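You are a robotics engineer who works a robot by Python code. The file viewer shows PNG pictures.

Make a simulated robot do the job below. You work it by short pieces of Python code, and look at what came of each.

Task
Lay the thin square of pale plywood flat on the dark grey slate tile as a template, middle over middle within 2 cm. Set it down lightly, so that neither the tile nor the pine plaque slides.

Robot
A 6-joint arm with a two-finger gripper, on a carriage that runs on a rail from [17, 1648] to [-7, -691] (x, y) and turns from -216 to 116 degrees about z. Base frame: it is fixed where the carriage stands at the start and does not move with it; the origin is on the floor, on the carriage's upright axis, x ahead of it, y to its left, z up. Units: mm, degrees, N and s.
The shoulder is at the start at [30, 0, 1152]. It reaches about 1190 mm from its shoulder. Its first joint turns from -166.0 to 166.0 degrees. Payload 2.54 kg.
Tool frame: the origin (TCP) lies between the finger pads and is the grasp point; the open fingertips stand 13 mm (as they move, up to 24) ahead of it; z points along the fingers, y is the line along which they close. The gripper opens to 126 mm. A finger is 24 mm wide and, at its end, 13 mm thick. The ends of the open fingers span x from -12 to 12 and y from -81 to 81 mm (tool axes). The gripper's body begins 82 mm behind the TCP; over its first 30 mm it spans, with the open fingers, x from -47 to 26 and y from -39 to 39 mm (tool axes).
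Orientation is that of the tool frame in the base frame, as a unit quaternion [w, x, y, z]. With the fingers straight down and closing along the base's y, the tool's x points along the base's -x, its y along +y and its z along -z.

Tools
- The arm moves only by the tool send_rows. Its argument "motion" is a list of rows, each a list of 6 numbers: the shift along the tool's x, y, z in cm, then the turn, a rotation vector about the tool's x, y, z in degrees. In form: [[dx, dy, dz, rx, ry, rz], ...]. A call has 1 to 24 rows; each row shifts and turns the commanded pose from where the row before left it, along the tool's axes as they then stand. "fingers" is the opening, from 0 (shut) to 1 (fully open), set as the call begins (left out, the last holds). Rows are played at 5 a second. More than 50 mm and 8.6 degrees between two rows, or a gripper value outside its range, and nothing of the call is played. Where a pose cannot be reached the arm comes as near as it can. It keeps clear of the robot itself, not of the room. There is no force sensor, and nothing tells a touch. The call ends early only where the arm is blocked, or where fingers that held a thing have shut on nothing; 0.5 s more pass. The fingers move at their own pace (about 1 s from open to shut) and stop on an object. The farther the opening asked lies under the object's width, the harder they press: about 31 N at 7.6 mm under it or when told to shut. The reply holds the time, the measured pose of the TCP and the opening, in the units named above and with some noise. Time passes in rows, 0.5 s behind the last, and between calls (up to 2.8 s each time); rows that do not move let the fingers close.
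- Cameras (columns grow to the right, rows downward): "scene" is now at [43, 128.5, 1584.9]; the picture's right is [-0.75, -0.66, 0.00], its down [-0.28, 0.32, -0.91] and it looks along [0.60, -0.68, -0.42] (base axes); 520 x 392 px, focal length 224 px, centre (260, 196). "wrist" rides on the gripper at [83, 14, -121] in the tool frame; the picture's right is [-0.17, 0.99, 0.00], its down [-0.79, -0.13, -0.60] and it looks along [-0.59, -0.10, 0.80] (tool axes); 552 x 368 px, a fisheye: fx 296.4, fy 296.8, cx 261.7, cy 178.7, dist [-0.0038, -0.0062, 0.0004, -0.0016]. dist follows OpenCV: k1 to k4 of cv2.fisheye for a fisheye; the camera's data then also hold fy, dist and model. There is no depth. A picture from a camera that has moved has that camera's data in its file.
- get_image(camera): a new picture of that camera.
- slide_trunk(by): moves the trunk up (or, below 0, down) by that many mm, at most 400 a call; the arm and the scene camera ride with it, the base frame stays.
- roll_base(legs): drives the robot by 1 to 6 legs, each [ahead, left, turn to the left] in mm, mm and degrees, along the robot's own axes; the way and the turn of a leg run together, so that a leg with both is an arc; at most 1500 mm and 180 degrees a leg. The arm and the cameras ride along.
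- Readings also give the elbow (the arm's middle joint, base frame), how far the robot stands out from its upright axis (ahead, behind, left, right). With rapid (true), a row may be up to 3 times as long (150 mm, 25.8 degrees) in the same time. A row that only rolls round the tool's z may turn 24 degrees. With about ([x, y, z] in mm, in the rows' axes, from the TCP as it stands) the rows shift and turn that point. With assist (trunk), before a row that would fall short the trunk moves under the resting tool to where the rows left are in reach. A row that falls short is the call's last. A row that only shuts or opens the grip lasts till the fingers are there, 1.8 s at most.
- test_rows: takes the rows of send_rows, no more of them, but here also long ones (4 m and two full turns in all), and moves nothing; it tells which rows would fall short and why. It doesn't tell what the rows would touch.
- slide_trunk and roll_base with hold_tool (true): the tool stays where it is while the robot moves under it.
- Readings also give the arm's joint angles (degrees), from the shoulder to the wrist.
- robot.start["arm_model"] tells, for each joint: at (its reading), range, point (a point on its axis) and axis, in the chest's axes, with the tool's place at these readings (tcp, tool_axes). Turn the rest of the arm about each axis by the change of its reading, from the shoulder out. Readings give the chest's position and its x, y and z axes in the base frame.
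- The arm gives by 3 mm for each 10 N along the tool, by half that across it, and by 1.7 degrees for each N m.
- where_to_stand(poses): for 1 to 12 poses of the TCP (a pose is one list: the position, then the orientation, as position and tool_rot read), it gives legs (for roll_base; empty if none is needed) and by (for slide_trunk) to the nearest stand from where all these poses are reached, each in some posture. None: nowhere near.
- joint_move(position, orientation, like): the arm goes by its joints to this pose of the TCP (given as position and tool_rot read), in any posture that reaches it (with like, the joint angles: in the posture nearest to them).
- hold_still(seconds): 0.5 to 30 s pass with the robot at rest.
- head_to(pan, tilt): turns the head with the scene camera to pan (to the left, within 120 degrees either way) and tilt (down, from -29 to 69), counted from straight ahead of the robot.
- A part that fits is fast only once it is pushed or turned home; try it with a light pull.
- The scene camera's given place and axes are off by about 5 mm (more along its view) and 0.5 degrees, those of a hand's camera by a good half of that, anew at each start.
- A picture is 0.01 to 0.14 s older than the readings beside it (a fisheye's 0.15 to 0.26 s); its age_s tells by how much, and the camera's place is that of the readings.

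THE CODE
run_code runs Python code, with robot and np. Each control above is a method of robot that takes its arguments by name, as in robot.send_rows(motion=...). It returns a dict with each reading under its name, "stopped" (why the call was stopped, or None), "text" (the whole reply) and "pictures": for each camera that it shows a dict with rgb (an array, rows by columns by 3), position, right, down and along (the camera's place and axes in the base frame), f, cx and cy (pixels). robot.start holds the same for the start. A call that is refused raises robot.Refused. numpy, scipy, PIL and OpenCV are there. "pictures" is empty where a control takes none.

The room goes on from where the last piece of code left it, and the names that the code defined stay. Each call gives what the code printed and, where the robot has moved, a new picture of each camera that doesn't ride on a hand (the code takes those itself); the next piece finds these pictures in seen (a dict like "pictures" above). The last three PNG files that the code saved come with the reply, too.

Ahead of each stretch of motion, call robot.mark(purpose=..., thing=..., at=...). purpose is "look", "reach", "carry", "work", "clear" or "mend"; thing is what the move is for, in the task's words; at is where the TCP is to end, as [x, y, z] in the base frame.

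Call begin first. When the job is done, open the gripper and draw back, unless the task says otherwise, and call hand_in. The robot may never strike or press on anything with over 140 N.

Request:
begin()

```text
The code runs in /workdir/runs/start0.
time: 0.0
position: [465.1, -8.9, 1185.7]
tool_rot: [0.0, 0.0, 1.0, 0.0]
finger_gap: 124.7
joint angles: [1.2, -4.8, 0.0, 115.4, 0.0, 90.0, -1.2]
elbow: [-10.9, -0.8, 1598.7]
trunk travel left (down, up): [-372.0, 118.0]
robot x, y, heading: [0.9, -1.1, -0.0]
stands out: [512.0, 238.0, 1880.0, 923.0]
chest position: [-0.1, 0.5, 1151.2]
chest axes: [[1.0, 0.0, 0.0], [0.0, 1.0, 0.0], [0.0, 0.0, 1.0]]
head pan, tilt: [-48.6, 25.1]
at 0 s; pictures: scene
```

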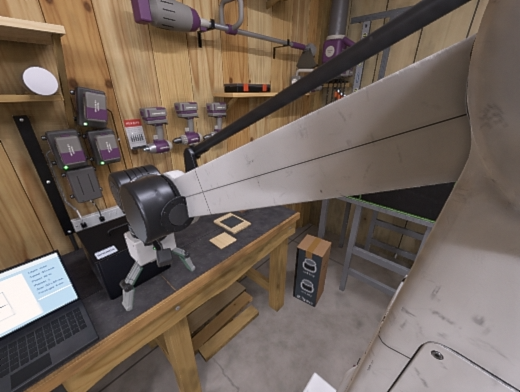

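```python
from PIL import Image
import cv2
print(robot.start.keys())
print(robot.start['text'])
print(robot.start['arm_model'])
def save(p,name,scale=2,box=None):
    im=Image.fromarray(p['rgb'])
    if box: im=im.crop(box)
    im=im.resize((im.width*scale,im.height*scale),Image.BICUBIC); im.save(name)
s=robot.get_image(camera='scene'); w=robot.get_image(camera='wrist')
ps=s['pictures']['scene']; pw=w['pictures']['wrist']
print({k:v for k,v in ps.items() if k!='rgb'})
print({k:v for k,v in pw.items() if k!='rgb'})
save(ps,'s.png');save(ps,'sz.png',8,(180,190,310,280));save(pw,'w.png')
```

```text
dict_keys(['stopped', 'text', 'time', 'position', 'tool_rot', 'finger_gap', 'joint angles', 'elbow', 'trunk travel left (down, up)', 'robot x, y, heading', 'stands out', 'chest position', 'chest axes', 'head pan, tilt', 'pictures', 'arm_model'])
time: 0.0
position: [465.1, -8.9, 1185.7]
tool_rot: [0.0, 0.0, 1.0, 0.0]
finger_gap: 124.7
joint angles: [1.2, -4.8, 0.0, 115.4, 0.0, 90.0, -1.2]
elbow: [-10.9, -0.8, 1598.7]
trunk travel left (down, up): [-372.0, 118.0]
robot x, y, heading: [0.9, -1.1, -0.0]
stands out: [512.0, 238.0, 1880.0, 923.0]
chest position: [-0.1, 0.5, 1151.2]
chest axes: [[1.0, 0.0, 0.0], [0.0, 1.0, 0.0], [0.0, 0.0, 1.0]]
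head pan, tilt: [-48.6, 25.1]
{'at': [1.17, -4.83, 0.0, 115.38, 0.0, 90.0, -1.18], 'range': [[-164.0, 164.0], [-52.0, 84.0], [0.0, 0.0], [28.0, 167.0], [-164.0, 164.0], [-115.0, 115.0], [-172.0, 172.0]], 'point': [[30.0, 0.0, -178.0], [30.0, 0.0, 0.0], [18.7, 0.2, 133.7], [-7.6, 0.8, 445.6], [365.2, -6.9, 268.6], [465.2, -8.9, 268.6], [465.2, -8.9, 203.6]], 'axis': [[0.0, 0.0, -1.0], [0.0, 0.0, 0.0], [0.0, 0.0, 0.0], [0.0, 0.0, 0.0], [0.9998, -0.0205, 0.0], [0.0205, 0.9998, 0.0], [0.0001, 0.0, -1.0]], 'slides': [False, False, False, False, False, False, False], 'tcp': [465.2, -8.9, 32.9], 'tool_axes': [[-1.0, 0.0, -0.0001], [0.0, 1.0, 0.0], [0.0001, 0.0, -1.0]]}
{'position': array([  43. ,  128.5, 1584.9]), 'right': array([-0.7506, -0.6608,  0.    ]), 'down': array([-0.2808,  0.3189, -0.9052]), 'along': array([ 0.5982, -0.6794, -0.4249]), 'f': 224.1, 'cx': 260.0, 'cy': 196.0, 'age_s': 0.052}
{'position': array([ 381.9,    5.1, 1305.4]), 'right': array([1.661e-01, 9.861e-01, 4.000e-04]), 'down': array([ 0.7909, -0.1335,  0.5972]), 'along': array([ 0.5889, -0.0989, -0.8021]), 'f': 296.4, 'cx': 261.7, 'cy': 178.7, 'fy': 296.8, 'dist': array([-0.0038, -0.0062,  0.0004, -0.0016]), 'model': 'fisheye', 'age_s': 0.245}
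at 0 s; pictures: s.png, sz.png, w.png
```

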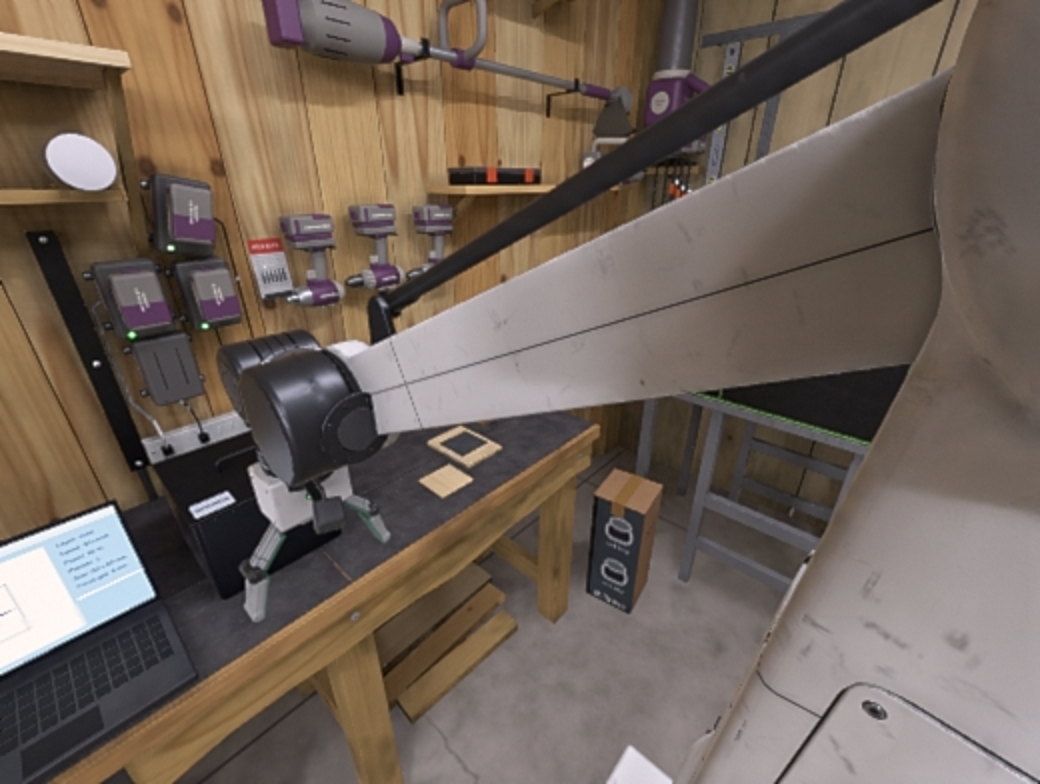

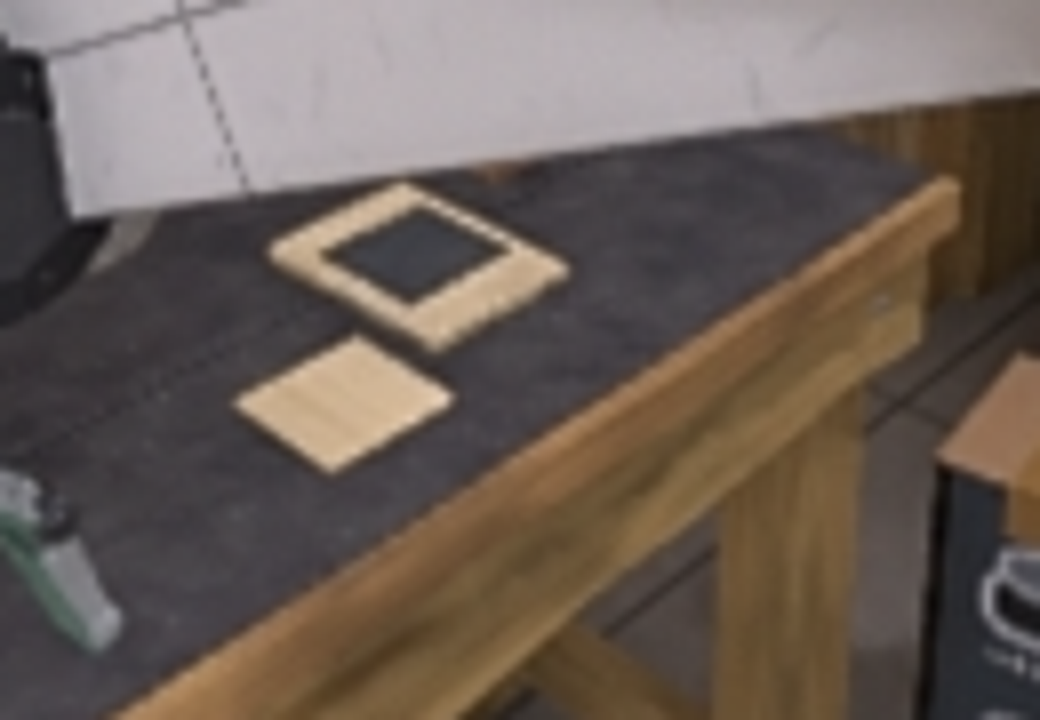

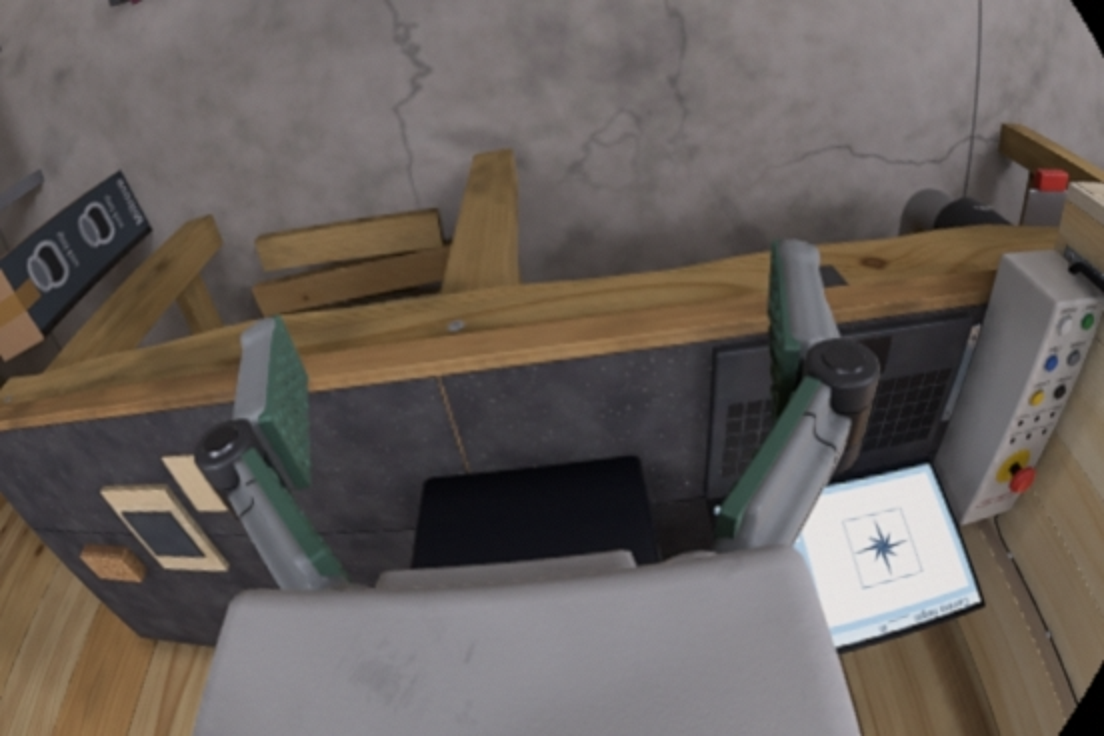

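```python
def ray(p,u,v):
    if p.get('model')=='fisheye':
        K=np.array([[p['f'],0,p['cx']],[0,p['fy'],p['cy']],[0,0,1.]])
        x,y=(u-p['cx'])/p['f'],(v-p['cy'])/p['fy']
        td=np.hypot(x,y); t=td; k=p['dist']
        for i in range(30): t=td/(1+k[0]*t**2+k[1]*t**4+k[2]*t**6+k[3]*t**8)
        d=np.array([x/td*np.sin(t),y/td*np.sin(t),np.cos(t)])
    else:
        d=np.array([(u-p['cx'])/p['f'],(v-p['cy'])/p['f'],1]); d/=np.linalg.norm(d)
    return np.array(p['position'],float), d[0]*p['right']+d[1]*p['down']+d[2]*p['along']
def proj(p,X):
    d=np.array(X,float)-p['position']; c=np.array([d@p['right'],d@p['down'],d@p['along']])
    if p.get('model')=='fisheye':
        r=np.hypot(c[0],c[1]); t=np.arctan2(r,c[2]); k=p['dist']
        td=t*(1+k[0]*t**2+k[1]*t**4+k[2]*t**6+k[3]*t**8)
        return np.array([p['cx']+p['f']*td*c[0]/r,p['cy']+p['fy']*td*c[1]/r])
    return np.array([p['cx']+p['f']*c[0]/c[2],p['cy']+p['f']*c[1]/c[2]])
def tri(*rs):
    A=np.zeros((3,3));b=np.zeros(3)
    for o,d in rs:
        d=d/np.linalg.norm(d)
        M=np.eye(3)-np.outer(d,d);A+=M;b+=M@o
    X=np.linalg.solve(A,b)
    return X,[np.linalg.norm(np.cross(X-o,d)) for o,d in rs]
def onz(p,u,v,z):
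    o,d=ray(p,u,v); return o+d*(z-o[2])/d[2]
np.set_printoptions(precision=1,suppress=True)
save(pw,'wz.png',8,(20,200,150,310))
```

```text
at 0 s; pictures: wz.png
```

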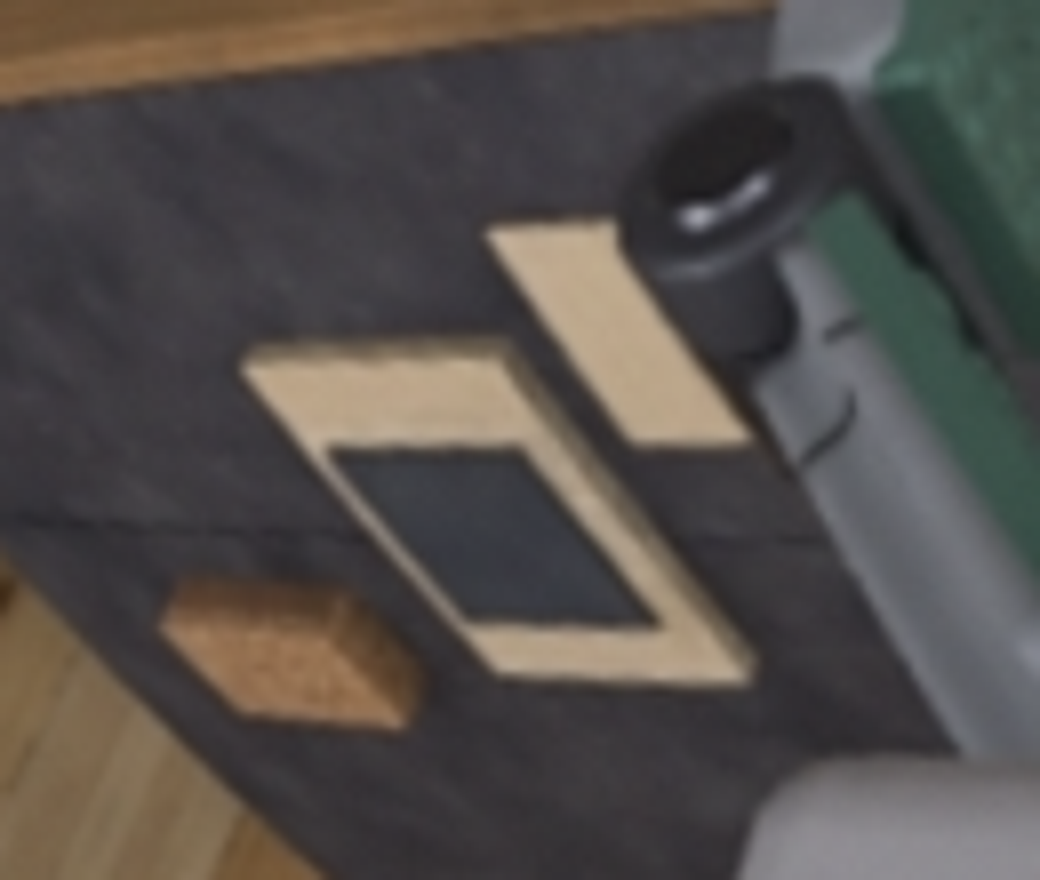

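```python
S=lambda x,y:(180+x/8,190+y/8)
W=lambda x,y:(20+x/8,200+y/8)
pairs={'ply near-right':((457,398),(484,231)),'ply far-right':((357,334),(630,443)),
'plq near-right':((572,266),(240,366)),'plq near-left':((431,338),(497,357)),'plq far-left':((268,247),(752,685)),'plq far-right':((403,180),(495,674)),
'tile nr':((509,251),(326,449)),'tile nl':((411,303),(524,449)),'tile fl':((321,252),(662,626)),'tile fr':((419,205),(468,623))}
for k,(a,b) in pairs.items():
    print(k,*tri(ray(ps,*S(*a)),ray(pw,*W(*b))))
for z in (830,850,870):
    c=[onz(ps,*S(*a),z) for a in [(457,398),(357,334),(232,404),(332,474)]]
    print(z,c,[np.linalg.norm(c[i]-c[i-1]) for i in range(4)])
```

```text
ply near-right [ 791.1 -534.9  858.5] [np.float64(0.37524980114610507), np.float64(0.375251793981778)]
ply far-right [ 894.  -536.1  861.8] [np.float64(1.5353590606835188), np.float64(1.5353548521514477)]
plq near-right [ 843.8 -703.   863.1] [np.float64(0.9160857268872983), np.float64(0.9160951722043219)]
plq near-left [ 841.5 -559.3  869.2] [np.float64(2.399079831969142), np.float64(2.399086171437295)]
plq far-left [1031.1 -564.2  867.1] [np.float64(0.30603595869936256), np.float64(0.3060326318764834)]
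plq far-right [1025.  -696.6  871.5] [np.float64(0.1184123022725281), np.float64(0.11841208755500074)]
tile nr [ 872.1 -665.8  880.6] [np.float64(0.3289749351913499), np.float64(0.32897706382147623)]
tile nl [ 894.9 -587.8  862.4] [np.float64(1.111360907857177), np.float64(1.1113614877853466)]
tile fl [ 997.8 -588.8  864.1] [np.float64(0.4378344617625766), np.float64(0.437831479597593)]
tile fr [ 972.5 -666.4  882.4] [np.float64(0.7953644789103749), np.float64(0.7953642756210327)]
830 [array([ 821. , -561.2,  830. ]), array([ 933.9, -566.6,  830. ]), array([ 933.5, -452.9,  830. ]), array([ 822. , -449.6,  830. ])] [np.float64(111.65254896979708), np.float64(113.09394221920952), np.float64(113.70031458624803), np.float64(111.54461266293846)]
850 [array([ 800.4, -543. ,  850. ]), array([ 910.3, -548.2,  850. ]), array([ 909.9, -437.5,  850. ]), array([ 801.4, -434.3,  850. ])] [np.float64(108.69447375533682), np.float64(110.0976793441476), np.float64(110.68798673921533), np.float64(108.58939706715266)]
870 [array([ 779.7, -524.7,  870. ]), array([ 886.7, -529.8,  870. ]), array([ 886.3, -422.1,  870. ]), array([ 780.7, -419. ,  870. ])] [np.float64(105.73639854087666), np.float64(107.10141646908585), np.float64(107.67565889218275), np.float64(105.63418147136673)]
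at 0 s; pictures: none, as the robot has not moved
```

```python
q=[0,0.7071,0.7071,0]
r=robot.where_to_stand(poses=[[845,-483,875]+q,[845,-483,1000]+q,[935,-628,895]+q,[935,-628,1020]+q])
print(r['text'])
# black box and bench edge
for uv in [(115,297),(171,267),(85,262),(104,340),(298,215)]:
    print(uv,onz(ps,*uv,857))
print(tri(ray(ps,88,260),ray(pw,319,229)))
print(onz(pw,213,241,857),onz(pw,319,229,857))
```

```text
legs: None
by: None
(115, 297) [879.7  34.  857. ]
(171, 267) [ 868.7 -194.6  857. ]
(85, 262) [1202.6   55.4  857. ]
(104, 340) [723. 118. 857.]
(298, 215) [ 691.8 -980.7  857. ]
(array([ 430.9,   53.1, 1304.4]), [np.float64(55.69175094498879), np.float64(55.68850834234919)])
[ 868.5 -190.3  857. ] [869.1  51.9 857. ]
at 0 s; pictures: scene
```

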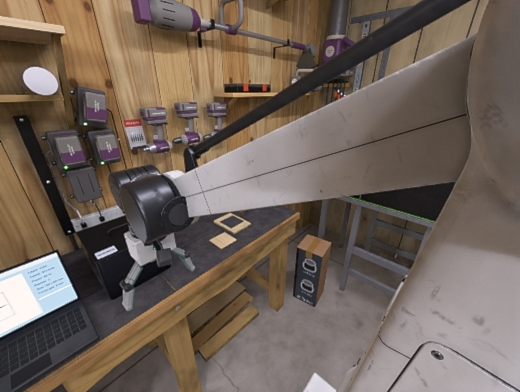

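```python
from scipy.spatial.transform import Rotation as Rot
def q2R(q): return Rot.from_quat([q[1],q[2],q[3],q[0]])
def R2q(R):
    x,y,z,w=R.as_quat(); return [float(w),float(x),float(y),float(z)]
for qq in ([0,0.7071,0.7071,0],[0,-0.7071,0.7071,0],[0,0,1,0]):
  for P in [[845,-483,875],[845,-483,1000],[900,-628,895],[935,-628,895],[935,-628,950]]:
    r=robot.where_to_stand(poses=[P+qq]); print(qq,P,r['text'].replace('\n','; '))
```

```text
[0, 0.7071, 0.7071, 0] [845, -483, 875] legs: [[-3.9, -367.0, 0.0]]; by: 0.0
[0, 0.7071, 0.7071, 0] [845, -483, 1000] legs: [[-3.9, -367.0, 0.0]]; by: 0.0
[0, 0.7071, 0.7071, 0] [900, -628, 895] legs: [[-4.9, -460.3, 0.0]]; by: 0.0
[0, 0.7071, 0.7071, 0] [935, -628, 895] legs: None; by: None
[0, 0.7071, 0.7071, 0] [935, -628, 950] legs: None; by: None
[0, -0.7071, 0.7071, 0] [845, -483, 875] legs: [[-3.9, -367.0, 0.0]]; by: 0.0
[0, -0.7071, 0.7071, 0] [845, -483, 1000] legs: [[-3.9, -367.0, 0.0]]; by: 0.0
[0, -0.7071, 0.7071, 0] [900, -628, 895] legs: [[-4.9, -460.3, 0.0]]; by: 0.0
[0, -0.7071, 0.7071, 0] [935, -628, 895] legs: None; by: None
[0, -0.7071, 0.7071, 0] [935, -628, 950] legs: None; by: None
[0, 0, 1, 0] [845, -483, 875] legs: [[-3.9, -367.0, 0.0]]; by: 0.0
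[0, 0, 1, 0] [845, -483, 1000] legs: [[-3.9, -367.0, 0.0]]; by: 0.0
[0, 0, 1, 0] [900, -628, 895] legs: [[-4.9, -460.3, 0.0]]; by: 0.0
[0, 0, 1, 0] [935, -628, 895] legs: None; by: None
[0, 0, 1, 0] [935, -628, 950] legs: None; by: None
at 0 s; pictures: scene
```

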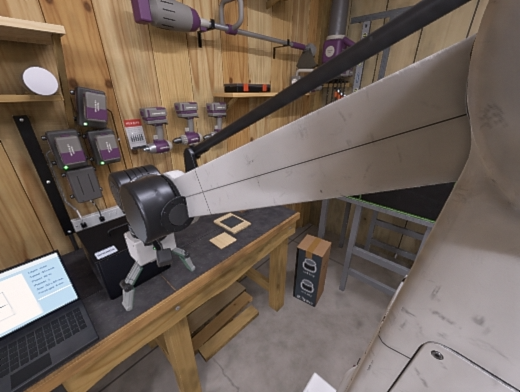

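```python
for x in (900,920,935,945,955,970):
  for z in (895,960):
    r=robot.test_rows(motion=[[-(x-465.1)/10,0.89,(1185.7-z)/10,0,0,0]]); print(x,z,r['text'].replace('\n','; '))
for x in (910,920,925,930):
    r=robot.where_to_stand(poses=[[x,-628,895]+q]); print(x,r['text'].replace('\n','; '))
```

```text
900 895 every row is in reach
900 960 every row is in reach
920 895 every row is in reach
920 960 every row is in reach
935 895 every row is in reach
935 960 every row is in reach
945 895 every row is in reach
945 960 every row is in reach
955 895 every row is in reach
955 960 every row is in reach
970 895 every row is in reach
970 960 every row is in reach
910 legs: [[-4.9, -460.3, 0.0]]; by: 0.0
920 legs: [[-4.9, -460.3, 0.0]]; by: 0.0
925 legs: [[-5.6, -529.7, 0.0]]; by: 0.0
930 legs: [[-5.6, -529.7, 0.0]]; by: 0.0
at 0 s; pictures: scene
```

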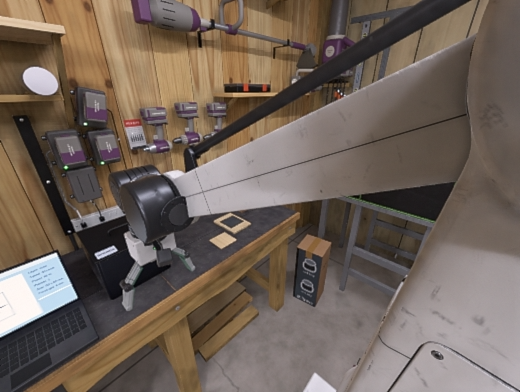

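```python
print(onz(ps,342,290,0),onz(ps,314,305,0))
robot.mark(purpose='reach',thing='thin square of pale plywood',at=[458,-669,1186])
r=robot.roll_base(legs=[[-6.9,-660,0]]); print(r['text'])
r=robot.head_to(pan=-2,tilt=38); print(r['text'])
ps2=robot.get_image(camera='scene')['pictures']['scene']; pw2=robot.get_image(camera='wrist')['pictures']['wrist']
save(ps2,'s.png');save(ps2,'sz.png',8,(200,150,330,250));save(pw2,'w.png')
```

```text
[  448.3 -1422.6     0. ] [  557.3 -1123.6     0. ]
time: 3.8
position: [459.0, -665.1, 1184.2]
tool_rot: [0.0, 0.003, 1.0, 0.0]
finger_gap: 124.7
joint angles: [1.2, -4.8, 0.0, 115.4, 0.0, 90.0, -1.2]
elbow: [-13.9, -651.6, 1598.0]
trunk travel left (down, up): [-372.0, 118.0]
robot x, y, heading: [-5.0, -653.6, -0.6]
stands out: [512.0, 238.0, 2531.0, 270.0]
chest position: [-7.8, -651.6, 1152.0]
chest axes: [[1.0, -0.0079, 0.0001], [0.0079, 1.0, 0.0001], [-0.0001, -0.0001, 1.0]]
head pan, tilt: [-48.6, 25.1]
time: 5.4
position: [459.0, -665.3, 1184.2]
tool_rot: [0.0, 0.004, 1.0, 0.0]
finger_gap: 124.7
joint angles: [1.2, -4.8, 0.0, 115.4, 0.0, 90.0, -1.2]
elbow: [-13.9, -651.6, 1598.0]
trunk travel left (down, up): [-372.0, 118.0]
robot x, y, heading: [-5.0, -653.9, -0.6]
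stands out: [512.0, 238.0, 2531.0, 270.0]
chest position: [-7.7, -651.8, 1152.0]
chest axes: [[1.0, -0.0079, 0.0], [0.0079, 1.0, 0.0], [0.0, 0.0, 1.0]]
head pan, tilt: [-2.1, 38.0]
at 5 s; pictures: scene, s.png, sz.png, w.png
```

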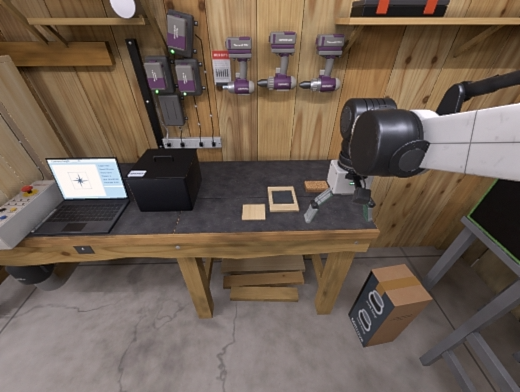

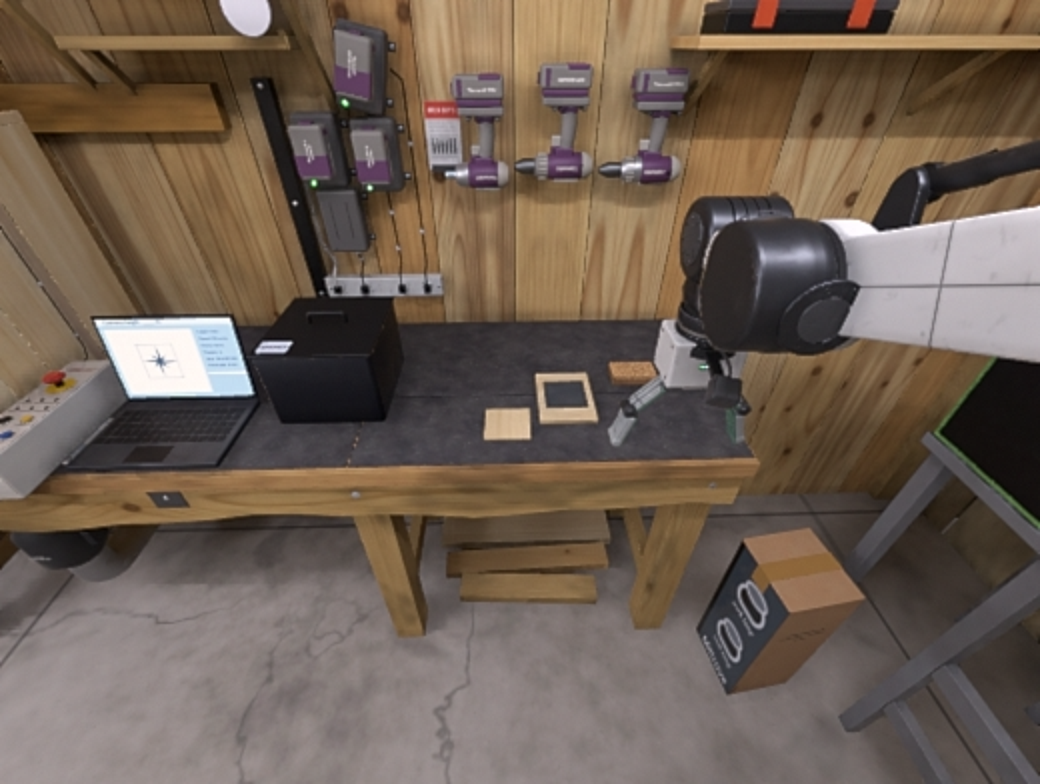

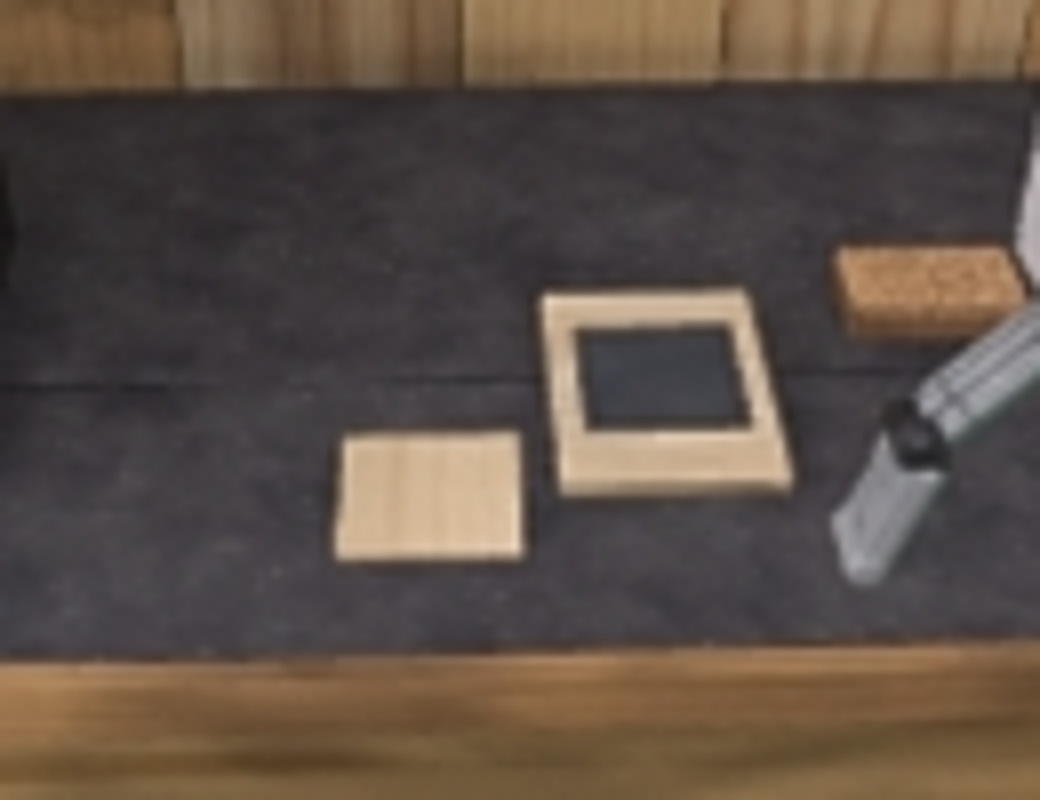

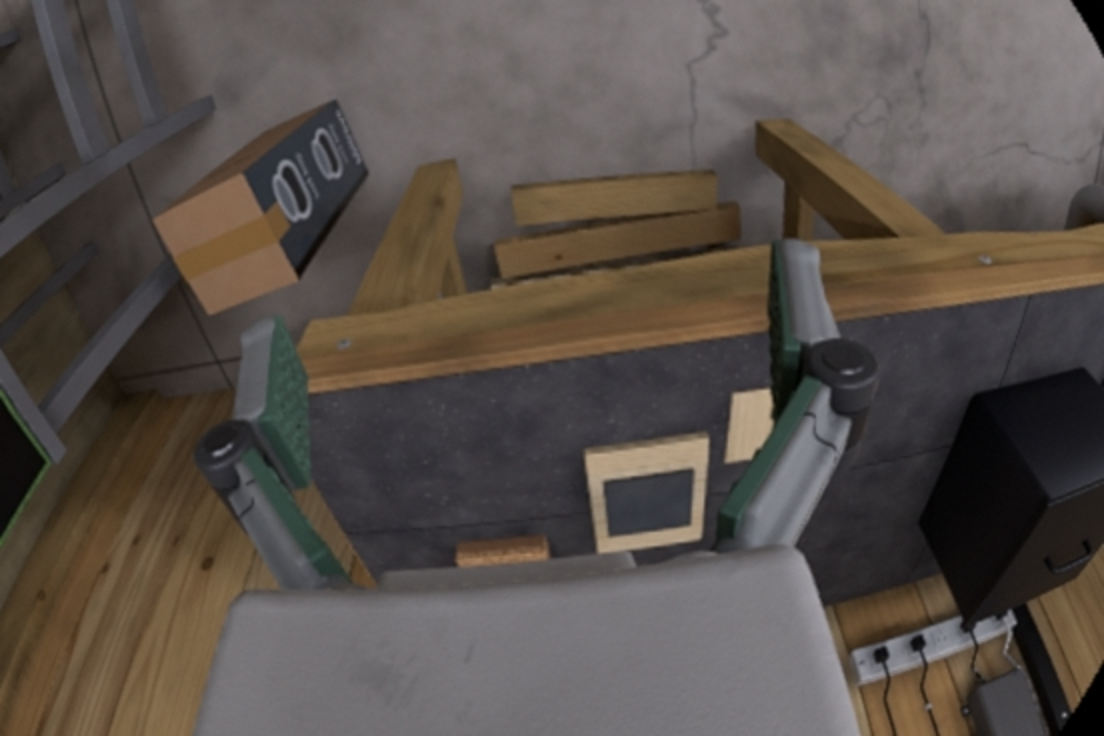

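```python
S2=lambda x,y:(200+x/8,150+y/8)
A={'nr':((457,398),(525,558)),'fr':((357,334),(520,432)),'fl':((232,404),(344,435)),'nl':((332,474),(333,561))}
c={}
for k,(a,b) in A.items():
    c[k],e=tri(ray(ps,*S(*a)),ray(ps2,*S2(*b))); print(k,c[k],np.round(e,1))
print(np.mean(list(c.values()),0))
for uv in [(576,328),(731,324),(751,428),(588,431)]: print(onz(ps2,*S2(*uv),873))
save(pw2,'wz.png',8,(275,180,405,290))
```

```text
nr [ 764.5 -511.3  884.5] [0.2 0.2]
fr [ 867.8 -514.9  886.3] [0.2 0.2]
fl [ 871.  -411.7  884.2] [0.9 0.9]
nl [ 765.4 -407.4  885.3] [0.3 0.3]
[ 817.2 -461.3  885.1]
[ 986.2 -558.6  873. ]
[ 986.1 -659.   873. ]
[ 881.5 -654.9  873. ]
[ 883.  -556.9  873. ]
at 5 s; pictures: wz.png
```

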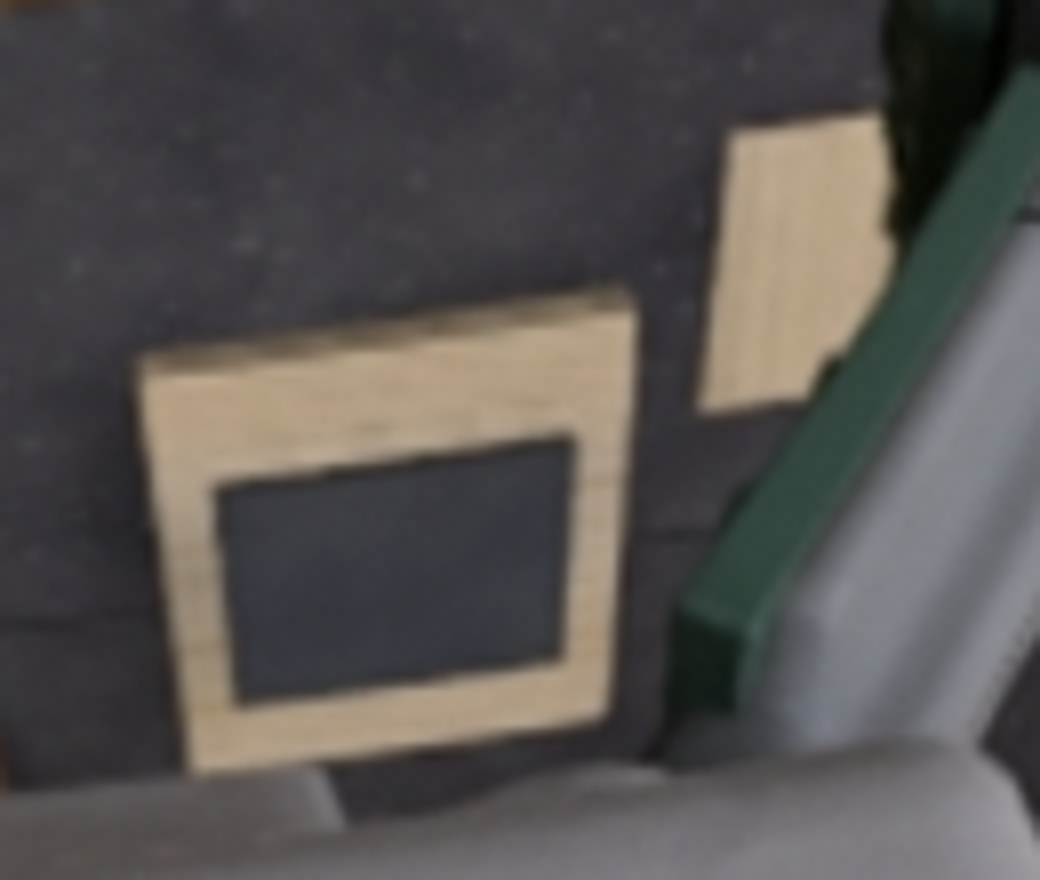

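```python
W2=lambda x,y:(275+x/8,180+y/8)
obs={'ply nr':[(ps,S(457,398)),(pw,W(484,231)),(ps2,S2(525,558)),(pw2,W2(729,133))],
'ply fr':[(ps,S(357,334)),(pw,W(630,443)),(ps2,S2(520,432)),(pw2,W2(698,414))],
'plq fl':[(ps,S(268,247)),(pw,W(752,685)),(ps2,S2(541,294)),(pw2,W2(607,716))],
'plq fr':[(ps,S(403,180)),(pw,W(495,674)),(ps2,S2(747,288)),(pw2,W2(192,775))],
'plq nr':[(ps,S(572,266)),(pw,W(240,366)),(ps2,S2(795,478)),(pw2,W2(139,376))]}
for k,o in obs.items():
    print(k)
    for i,j in [(0,1),(2,3),(0,2),(1,3)]:
        X,e=tri(ray(o[i][0],*o[i][1]),ray(o[j][0],*o[j][1])); print('  ',i,j,X,np.round(e,1))
print({k:v for k,v in ps2.items() if k!='rgb'})
```

```text
ply nr
   0 1 [ 791.1 -534.9  858.5] [0.4 0.4]
   2 3 [ 764.1 -511.4  883.7] [0.8 0.8]
   0 2 [ 764.5 -511.3  884.5] [0.2 0.2]
   1 3 [ 770.5 -509.5  878. ] [1.7 1.7]
ply fr
   0 1 [ 894.  -536.1  861.8] [1.5 1.5]
   2 3 [ 863.1 -514.8  887.6] [2.2 2.2]
   0 2 [ 867.8 -514.9  886.3] [0.2 0.2]
   1 3 [ 870.5 -512.6  879.3] [0.7 0.7]
plq fl
   0 1 [1031.1 -564.2  867.1] [0.3 0.3]
   2 3 [ 994.1 -535.9  892.1] [2.4 2.4]
   0 2 [ 990.6 -535.8  896.8] [0.6 0.6]
   1 3 [ 997.1 -534.9  888.8] [1.3 1.3]
plq fr
   0 1 [1025.  -696.6  871.5] [0.1 0.1]
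   2 3 [ 982.3 -665.8  900.3] [3.1 3.1]
   0 2 [ 991.5 -668.1  896.6] [0.6 0.6]
   1 3 [ 995.7 -665.6  889.4] [1.5 1.5]
plq nr
   0 1 [ 843.8 -703.   863.1] [0.9 0.9]
   2 3 [ 798.  -663.1  904.3] [1.7 1.7]
   0 2 [ 808.2 -665.5  895.8] [1.3 1.3]
   1 3 [ 817.3 -664.   886.5] [2.2 2.2]
{'position': array([  63.9, -455.9, 1564.1]), 'right': array([-0., -1.,  0.]), 'down': array([-0.6,  0. , -0.8]), 'along': array([ 0.8, -0. , -0.6]), 'f': 224.1, 'cx': 260.0, 'cy': 196.0, 'age_s': 0.053}
at 5 s; pictures: none, as the robot has not moved
```

```python
from scipy.spatial.transform import Slerp
last=r
def pose(r): return np.array(r['position'],float), q2R(r['tool_rot'])
def Rdown(yaw): # tool x along base direction yaw
    a=np.radians(yaw); x=np.array([np.cos(a),np.sin(a),0]); z=np.array([0,0,-1.]); return Rot.from_matrix(np.c_[x,np.cross(z,x),z])
def rows_from(p0,R0,poses):
    rows=[];p,R=p0,R0
    for p1,R1 in poses:
        rows.append([float(v) for v in np.r_[R.inv().apply(p1-p)/10,np.degrees((R.inv()*R1).as_rotvec())]]);p,R=p1,R1
    return rows
def ease(n):
    t=np.arange(1,n+1)/n; return t*t*(3-2*t)
def bez(pts,t):
    pts=[np.array(p,float) for p in pts]
    while len(pts)>1: pts=[a*(1-t)+b*t for a,b in zip(pts,pts[1:])]
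    return pts[0]
def plan(p0,R0,pts,R1,n):
    sl=Slerp([0,1],Rot.concatenate([R0,R1]))
    return rows_from(p0,R0,[(bez([p0]+pts,t),sl(min(t,1))) for t in ease(n)])
p0,R0=pose(last)
cp,cR=np.array([820,-461,1010.]),Rdown(88.5)
rows=plan(p0,R0,[[790,-478,1140],cp],cR,18)
print(np.abs(np.array(rows)).max(0), robot.test_rows(motion=rows)['text'])
robot.mark(purpose='reach',thing='thin square of pale plywood',at=list(cp))
last=robot.send_rows(motion=rows); print(last['text'])
pw3=robot.get_image(camera='wrist')['pictures']['wrist']; save(pw3,'w.png')
print({k:v for k,v in pw3.items() if k!='rgb'})
```

```text
[3.  3.5 1.6 0.  0.  7.6] every row is in reach
time: 9.3
position: [819.8, -460.3, 1009.1]
tool_rot: [0.001, 0.716, 0.699, -0.001]
finger_gap: 124.5
joint angles: [-14.1, 51.5, 0.0, 116.5, -0.1, 90.0, 105.0]
elbow: [365.9, -571.0, 1428.1]
joints allow a turn about the tool's z of: [60.0, -270.0]
trunk travel left (down, up): [-372.0, 118.0]
robot x, y, heading: [-5.0, -653.9, -0.6]
stands out: [906.0, 238.0, 2531.0, 270.0]
chest position: [-7.8, -651.8, 1152.0]
chest axes: [[1.0, -0.0079, 0.0001], [0.0079, 1.0, -0.0001], [-0.0001, 0.0001, 1.0]]
head pan, tilt: [-2.1, 38.0]
{'position': array([ 837.3, -377.1, 1130.1]), 'right': array([ 1. , -0.2,  0. ]), 'down': array([-0.2, -0.8,  0.6]), 'along': array([-0.1, -0.6, -0.8]), 'f': 296.4, 'cx': 261.7, 'cy': 178.7, 'fy': 296.8, 'dist': array([-0., -0.,  0., -0.]), 'model': 'fisheye', 'age_s': 0.235}
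at 9 s; pictures: scene, w.png
```

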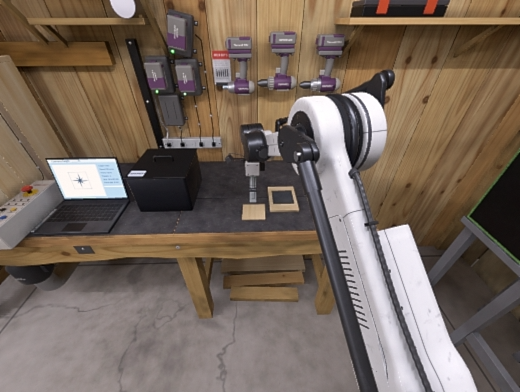

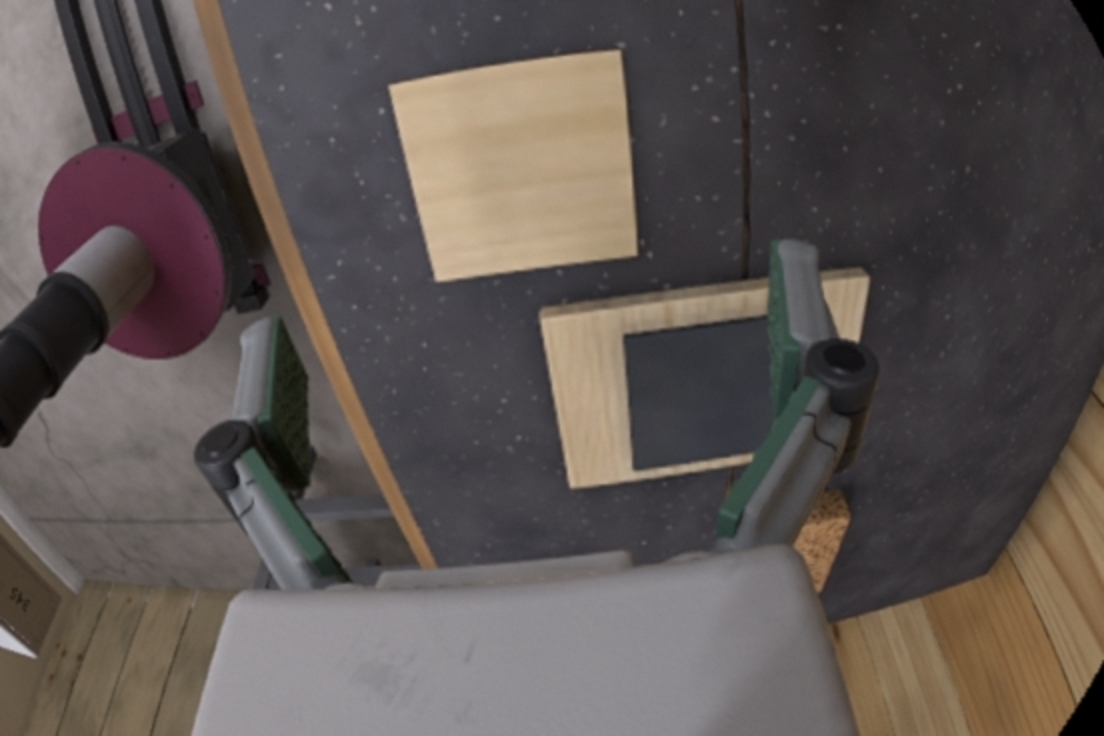

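```python
from scipy.ndimage import map_coordinates, gaussian_filter1d
def avgpic(cam,n=4):
    L=[robot.get_image(camera=cam)['pictures'][cam] for i in range(n)]
    p=dict(L[0]); p['rgb']=np.mean([l['rgb'] for l in L],0).round().astype(np.uint8)
    for k in ('position','right','down','along'): p[k]=np.mean([l[k] for l in L],0)
    return p
def edgepts(p,A,B,sign=1,ts=np.linspace(.1,.9,25),w=4,ch=0):
    g=p['rgb'][...,ch].astype(float); out=[]
    for t in ts:
        X=A+(B-A)*t; u=proj(p,X); d=proj(p,X+(B-A)*.01)-u; d/=np.linalg.norm(d); n=np.array([-d[1],d[0]])
        s=np.arange(-w,w+.01,.1); pts=u[None]+s[:,None]*n
        if pts.min()<1 or pts[:,1].max()>g.shape[0]-2: continue
        v=map_coordinates(g,[pts[:,1]-.5,pts[:,0]-.5],order=3)
        dv=np.abs(np.gradient(gaussian_filter1d(v,5))); i=dv.argmax()
        out.append(pts[i])
    return np.array(out)
def fitquad(p,C,z,**kw):
    for it in range(2):
        lines=[];E=[]
        for i in range(4):
            e=edgepts(p,C[i],C[(i+1)%4],**kw); E.append(e); P=np.array([onz(p,*u,z)[:2] for u in e])
            m=P.mean(0); d=np.linalg.svd(P-m)[2][0]; n=np.array([-d[1],d[0]]); lines.append((n,n@m,np.std((P-m)@n)))
        C=[np.r_[np.linalg.solve([lines[i-1][0],lines[i][0]],[lines[i-1][1],lines[i][1]]),z] for i in range(4)]
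    return np.array(C),E,[l[2] for l in lines]
def desc(C):
    print('corners',C.round(1).tolist(),'centre',C.mean(0),'sides',np.round([np.linalg.norm(C[(i+1)%4]-C[i]) for i in range(4)],1),'ang',np.round([np.degrees(np.arctan2(*(C[(i+1)%4]-C[i])[1::-1])) for i in range(4)],1))
pw3=avgpic('wrist')
C0=[onz(pw3,u/2,v/2,881) for u,v in [(390,86),(620,50),(638,255),(437,282)]]
C3,E3,sd=fitquad(pw3,C0,881); desc(C3); print(sd)
uv3=[proj(pw3,c) for c in C3]
for k,i in (('ply nr',3),('ply fr',2)):
    print(k,tri(ray(pw3,*uv3[i]),ray(pw2,*obs[k][3][1])),tri(ray(pw3,*uv3[i]),ray(ps2,*obs[k][2][1])))
save(pw3,'wz.png',6,(180,10,350,170))
save(pw3,'wz2.png',6,(260,115,450,260))
```

```text
corners [[773.8, -409.4, 881.0], [871.0, -413.4, 881.0], [867.0, -510.9, 881.0], [769.3, -506.9, 881.0]] centre [ 820.3 -460.1  881. ] sides [97.4 97.6 97.8 97.7] ang [ -2.4 -92.3 177.7  87.4]
[np.float64(0.07456037280257287), np.float64(0.12037897323902874), np.float64(0.16786660069491313), np.float64(0.10284895480820586)]
ply nr (array([ 768.6, -509.3,  877.3]), [np.float64(0.48501516620367696), np.float64(0.4849980346298972)]) (array([ 769.1, -510.1,  878.7]), [np.float64(1.8232399323914201), np.float64(1.8232763193308617)])
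ply fr (array([ 867.8, -512.4,  879.8]), [np.float64(0.9250200239680874), np.float64(0.9249944816503145)]) (array([ 867.9, -512.5,  884.1]), [np.float64(3.0849468022455895), np.float64(3.085050384094922)])
at 9 s; pictures: wz.png, wz2.png
```

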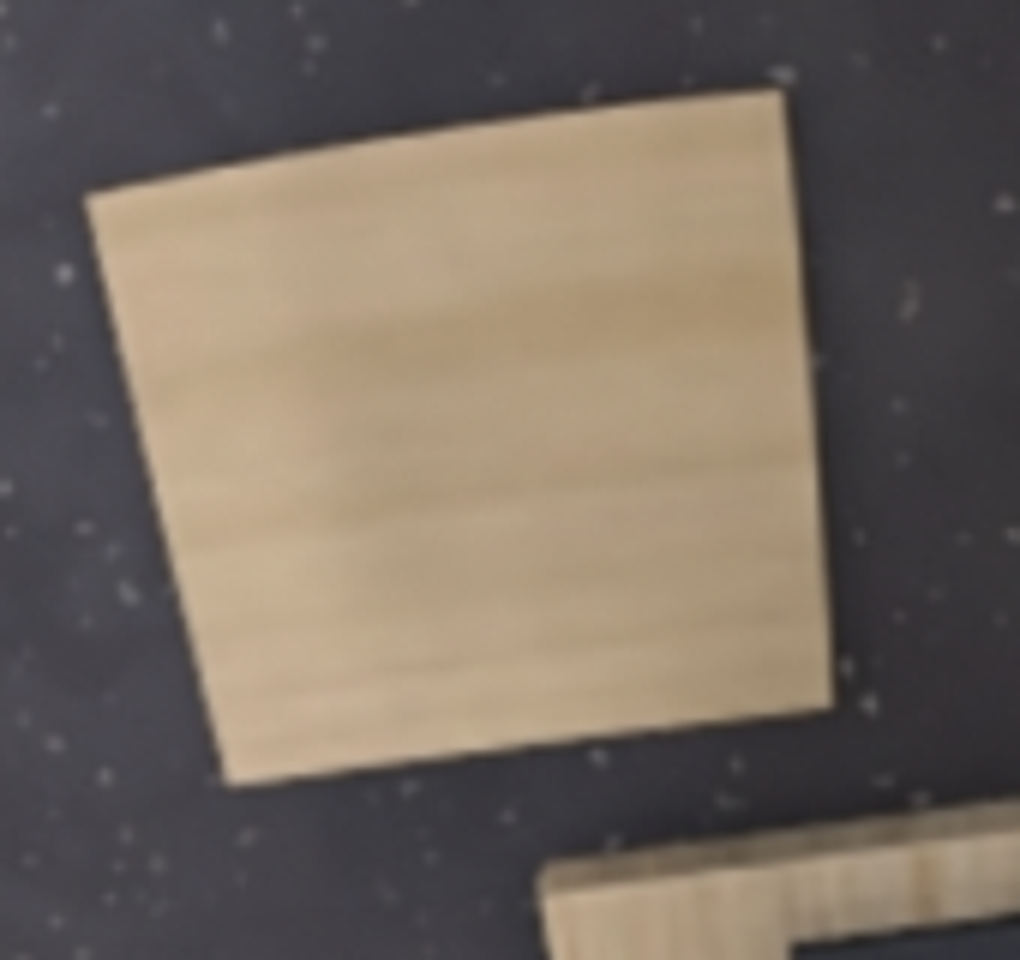

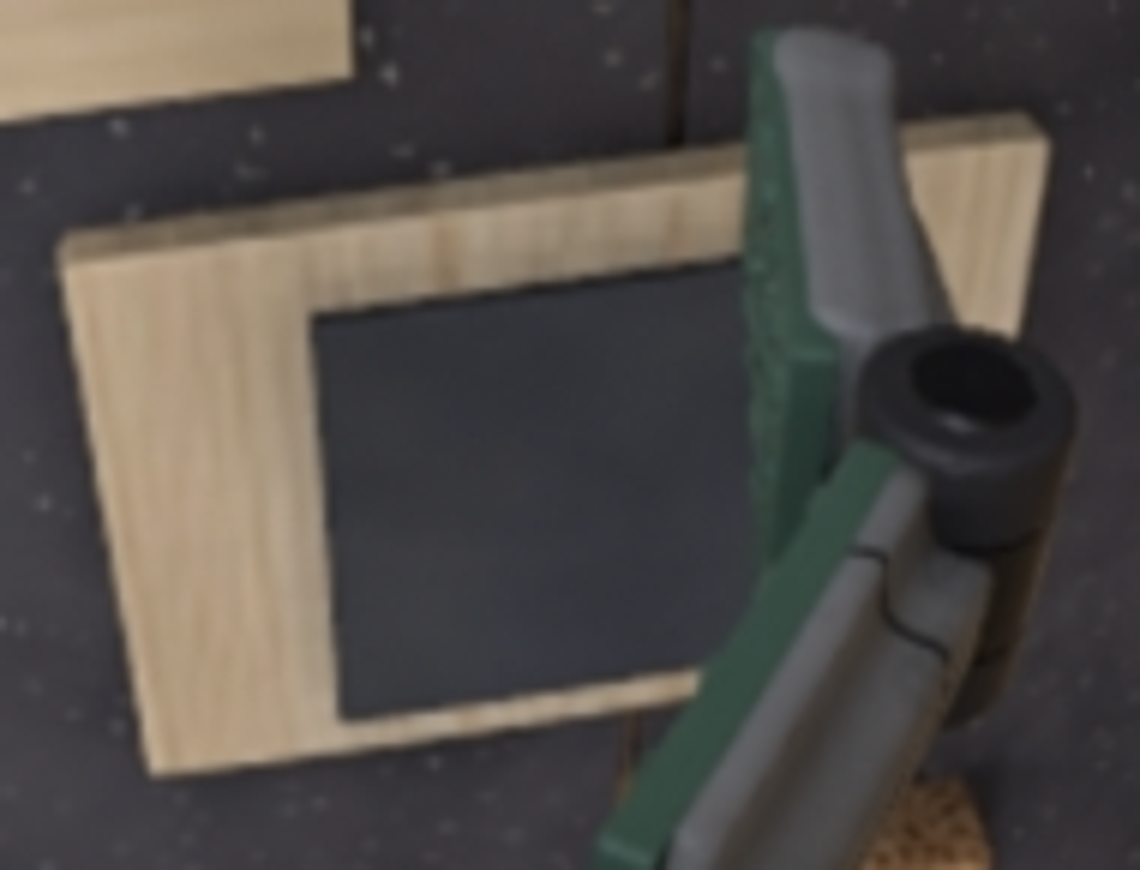

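```python
p0,R0=pose(last)
tp,tR=np.array([820.2,-461.3,925.]),Rdown(87.6)
rows=plan(p0,R0,[tp],tR,6)
robot.mark(purpose='reach',thing='thin square of pale plywood',at=list(tp))
last=robot.send_rows(motion=rows,fingers=0.88); print(last['text'])
pw4=avgpic('wrist'); save(pw4,'w.png')
for z in (872,875,878,881):
    Ca,_,_=fitquad(pw3,[onz(pw3,*u,z) for u in uv3],z); desc(Ca)
print([proj(pw4,onz(pw3,*u,877))*2 for u in uv3])
```

```text
time: 10.9
position: [819.8, -460.8, 926.5]
tool_rot: [0.001, 0.722, 0.692, 0.0]
finger_gap: 109.4
joint angles: [-14.0, 57.4, 0.0, 124.0, -0.1, 89.9, 105.9]
elbow: [389.5, -565.0, 1393.7]
joints allow a turn about the tool's z of: [60.0, -270.0]
trunk travel left (down, up): [-372.0, 118.0]
robot x, y, heading: [-5.0, -653.9, -0.6]
stands out: [897.0, 238.0, 2531.0, 270.0]
chest position: [-7.6, -651.8, 1152.0]
chest axes: [[1.0, -0.0079, 0.0], [0.0079, 1.0, 0.0], [0.0, 0.0, 1.0]]
head pan, tilt: [-2.1, 38.0]
corners [[771.5, -410.5, 872.0], [872.2, -414.7, 872.0], [868.1, -515.8, 872.0], [766.9, -511.6, 872.0]] centre [ 819.7 -463.2  872. ] sides [100.9 101.2 101.3 101.2] ang [ -2.4 -92.3 177.7  87.4]
corners [[772.2, -410.1, 875.0], [871.8, -414.3, 875.0], [867.8, -514.1, 875.0], [767.7, -510.1, 875.0]] centre [ 819.9 -462.2  875. ] sides [ 99.7 100.  100.1 100. ] ang [ -2.4 -92.3 177.7  87.4]
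corners [[773.0, -409.8, 878.0], [871.4, -413.8, 878.0], [867.4, -512.5, 878.0], [768.5, -508.5, 878.0]] centre [ 820.1 -461.2  878. ] sides [98.5 98.8 99.  98.8] ang [ -2.4 -92.3 177.7  87.4]
corners [[773.8, -409.4, 881.0], [871.0, -413.4, 881.0], [867.0, -510.9, 881.0], [769.3, -506.9, 881.0]] centre [ 820.3 -460.2  881. ] sides [97.4 97.6 97.8 97.7] ang [ -2.4 -92.3 177.7  87.4]
[array([328.9, 137.2]), array([663.3,  78.6]), array([678.3, 356.1]), array([412.6, 392. ])]
at 11 s; pictures: scene, w.png
```

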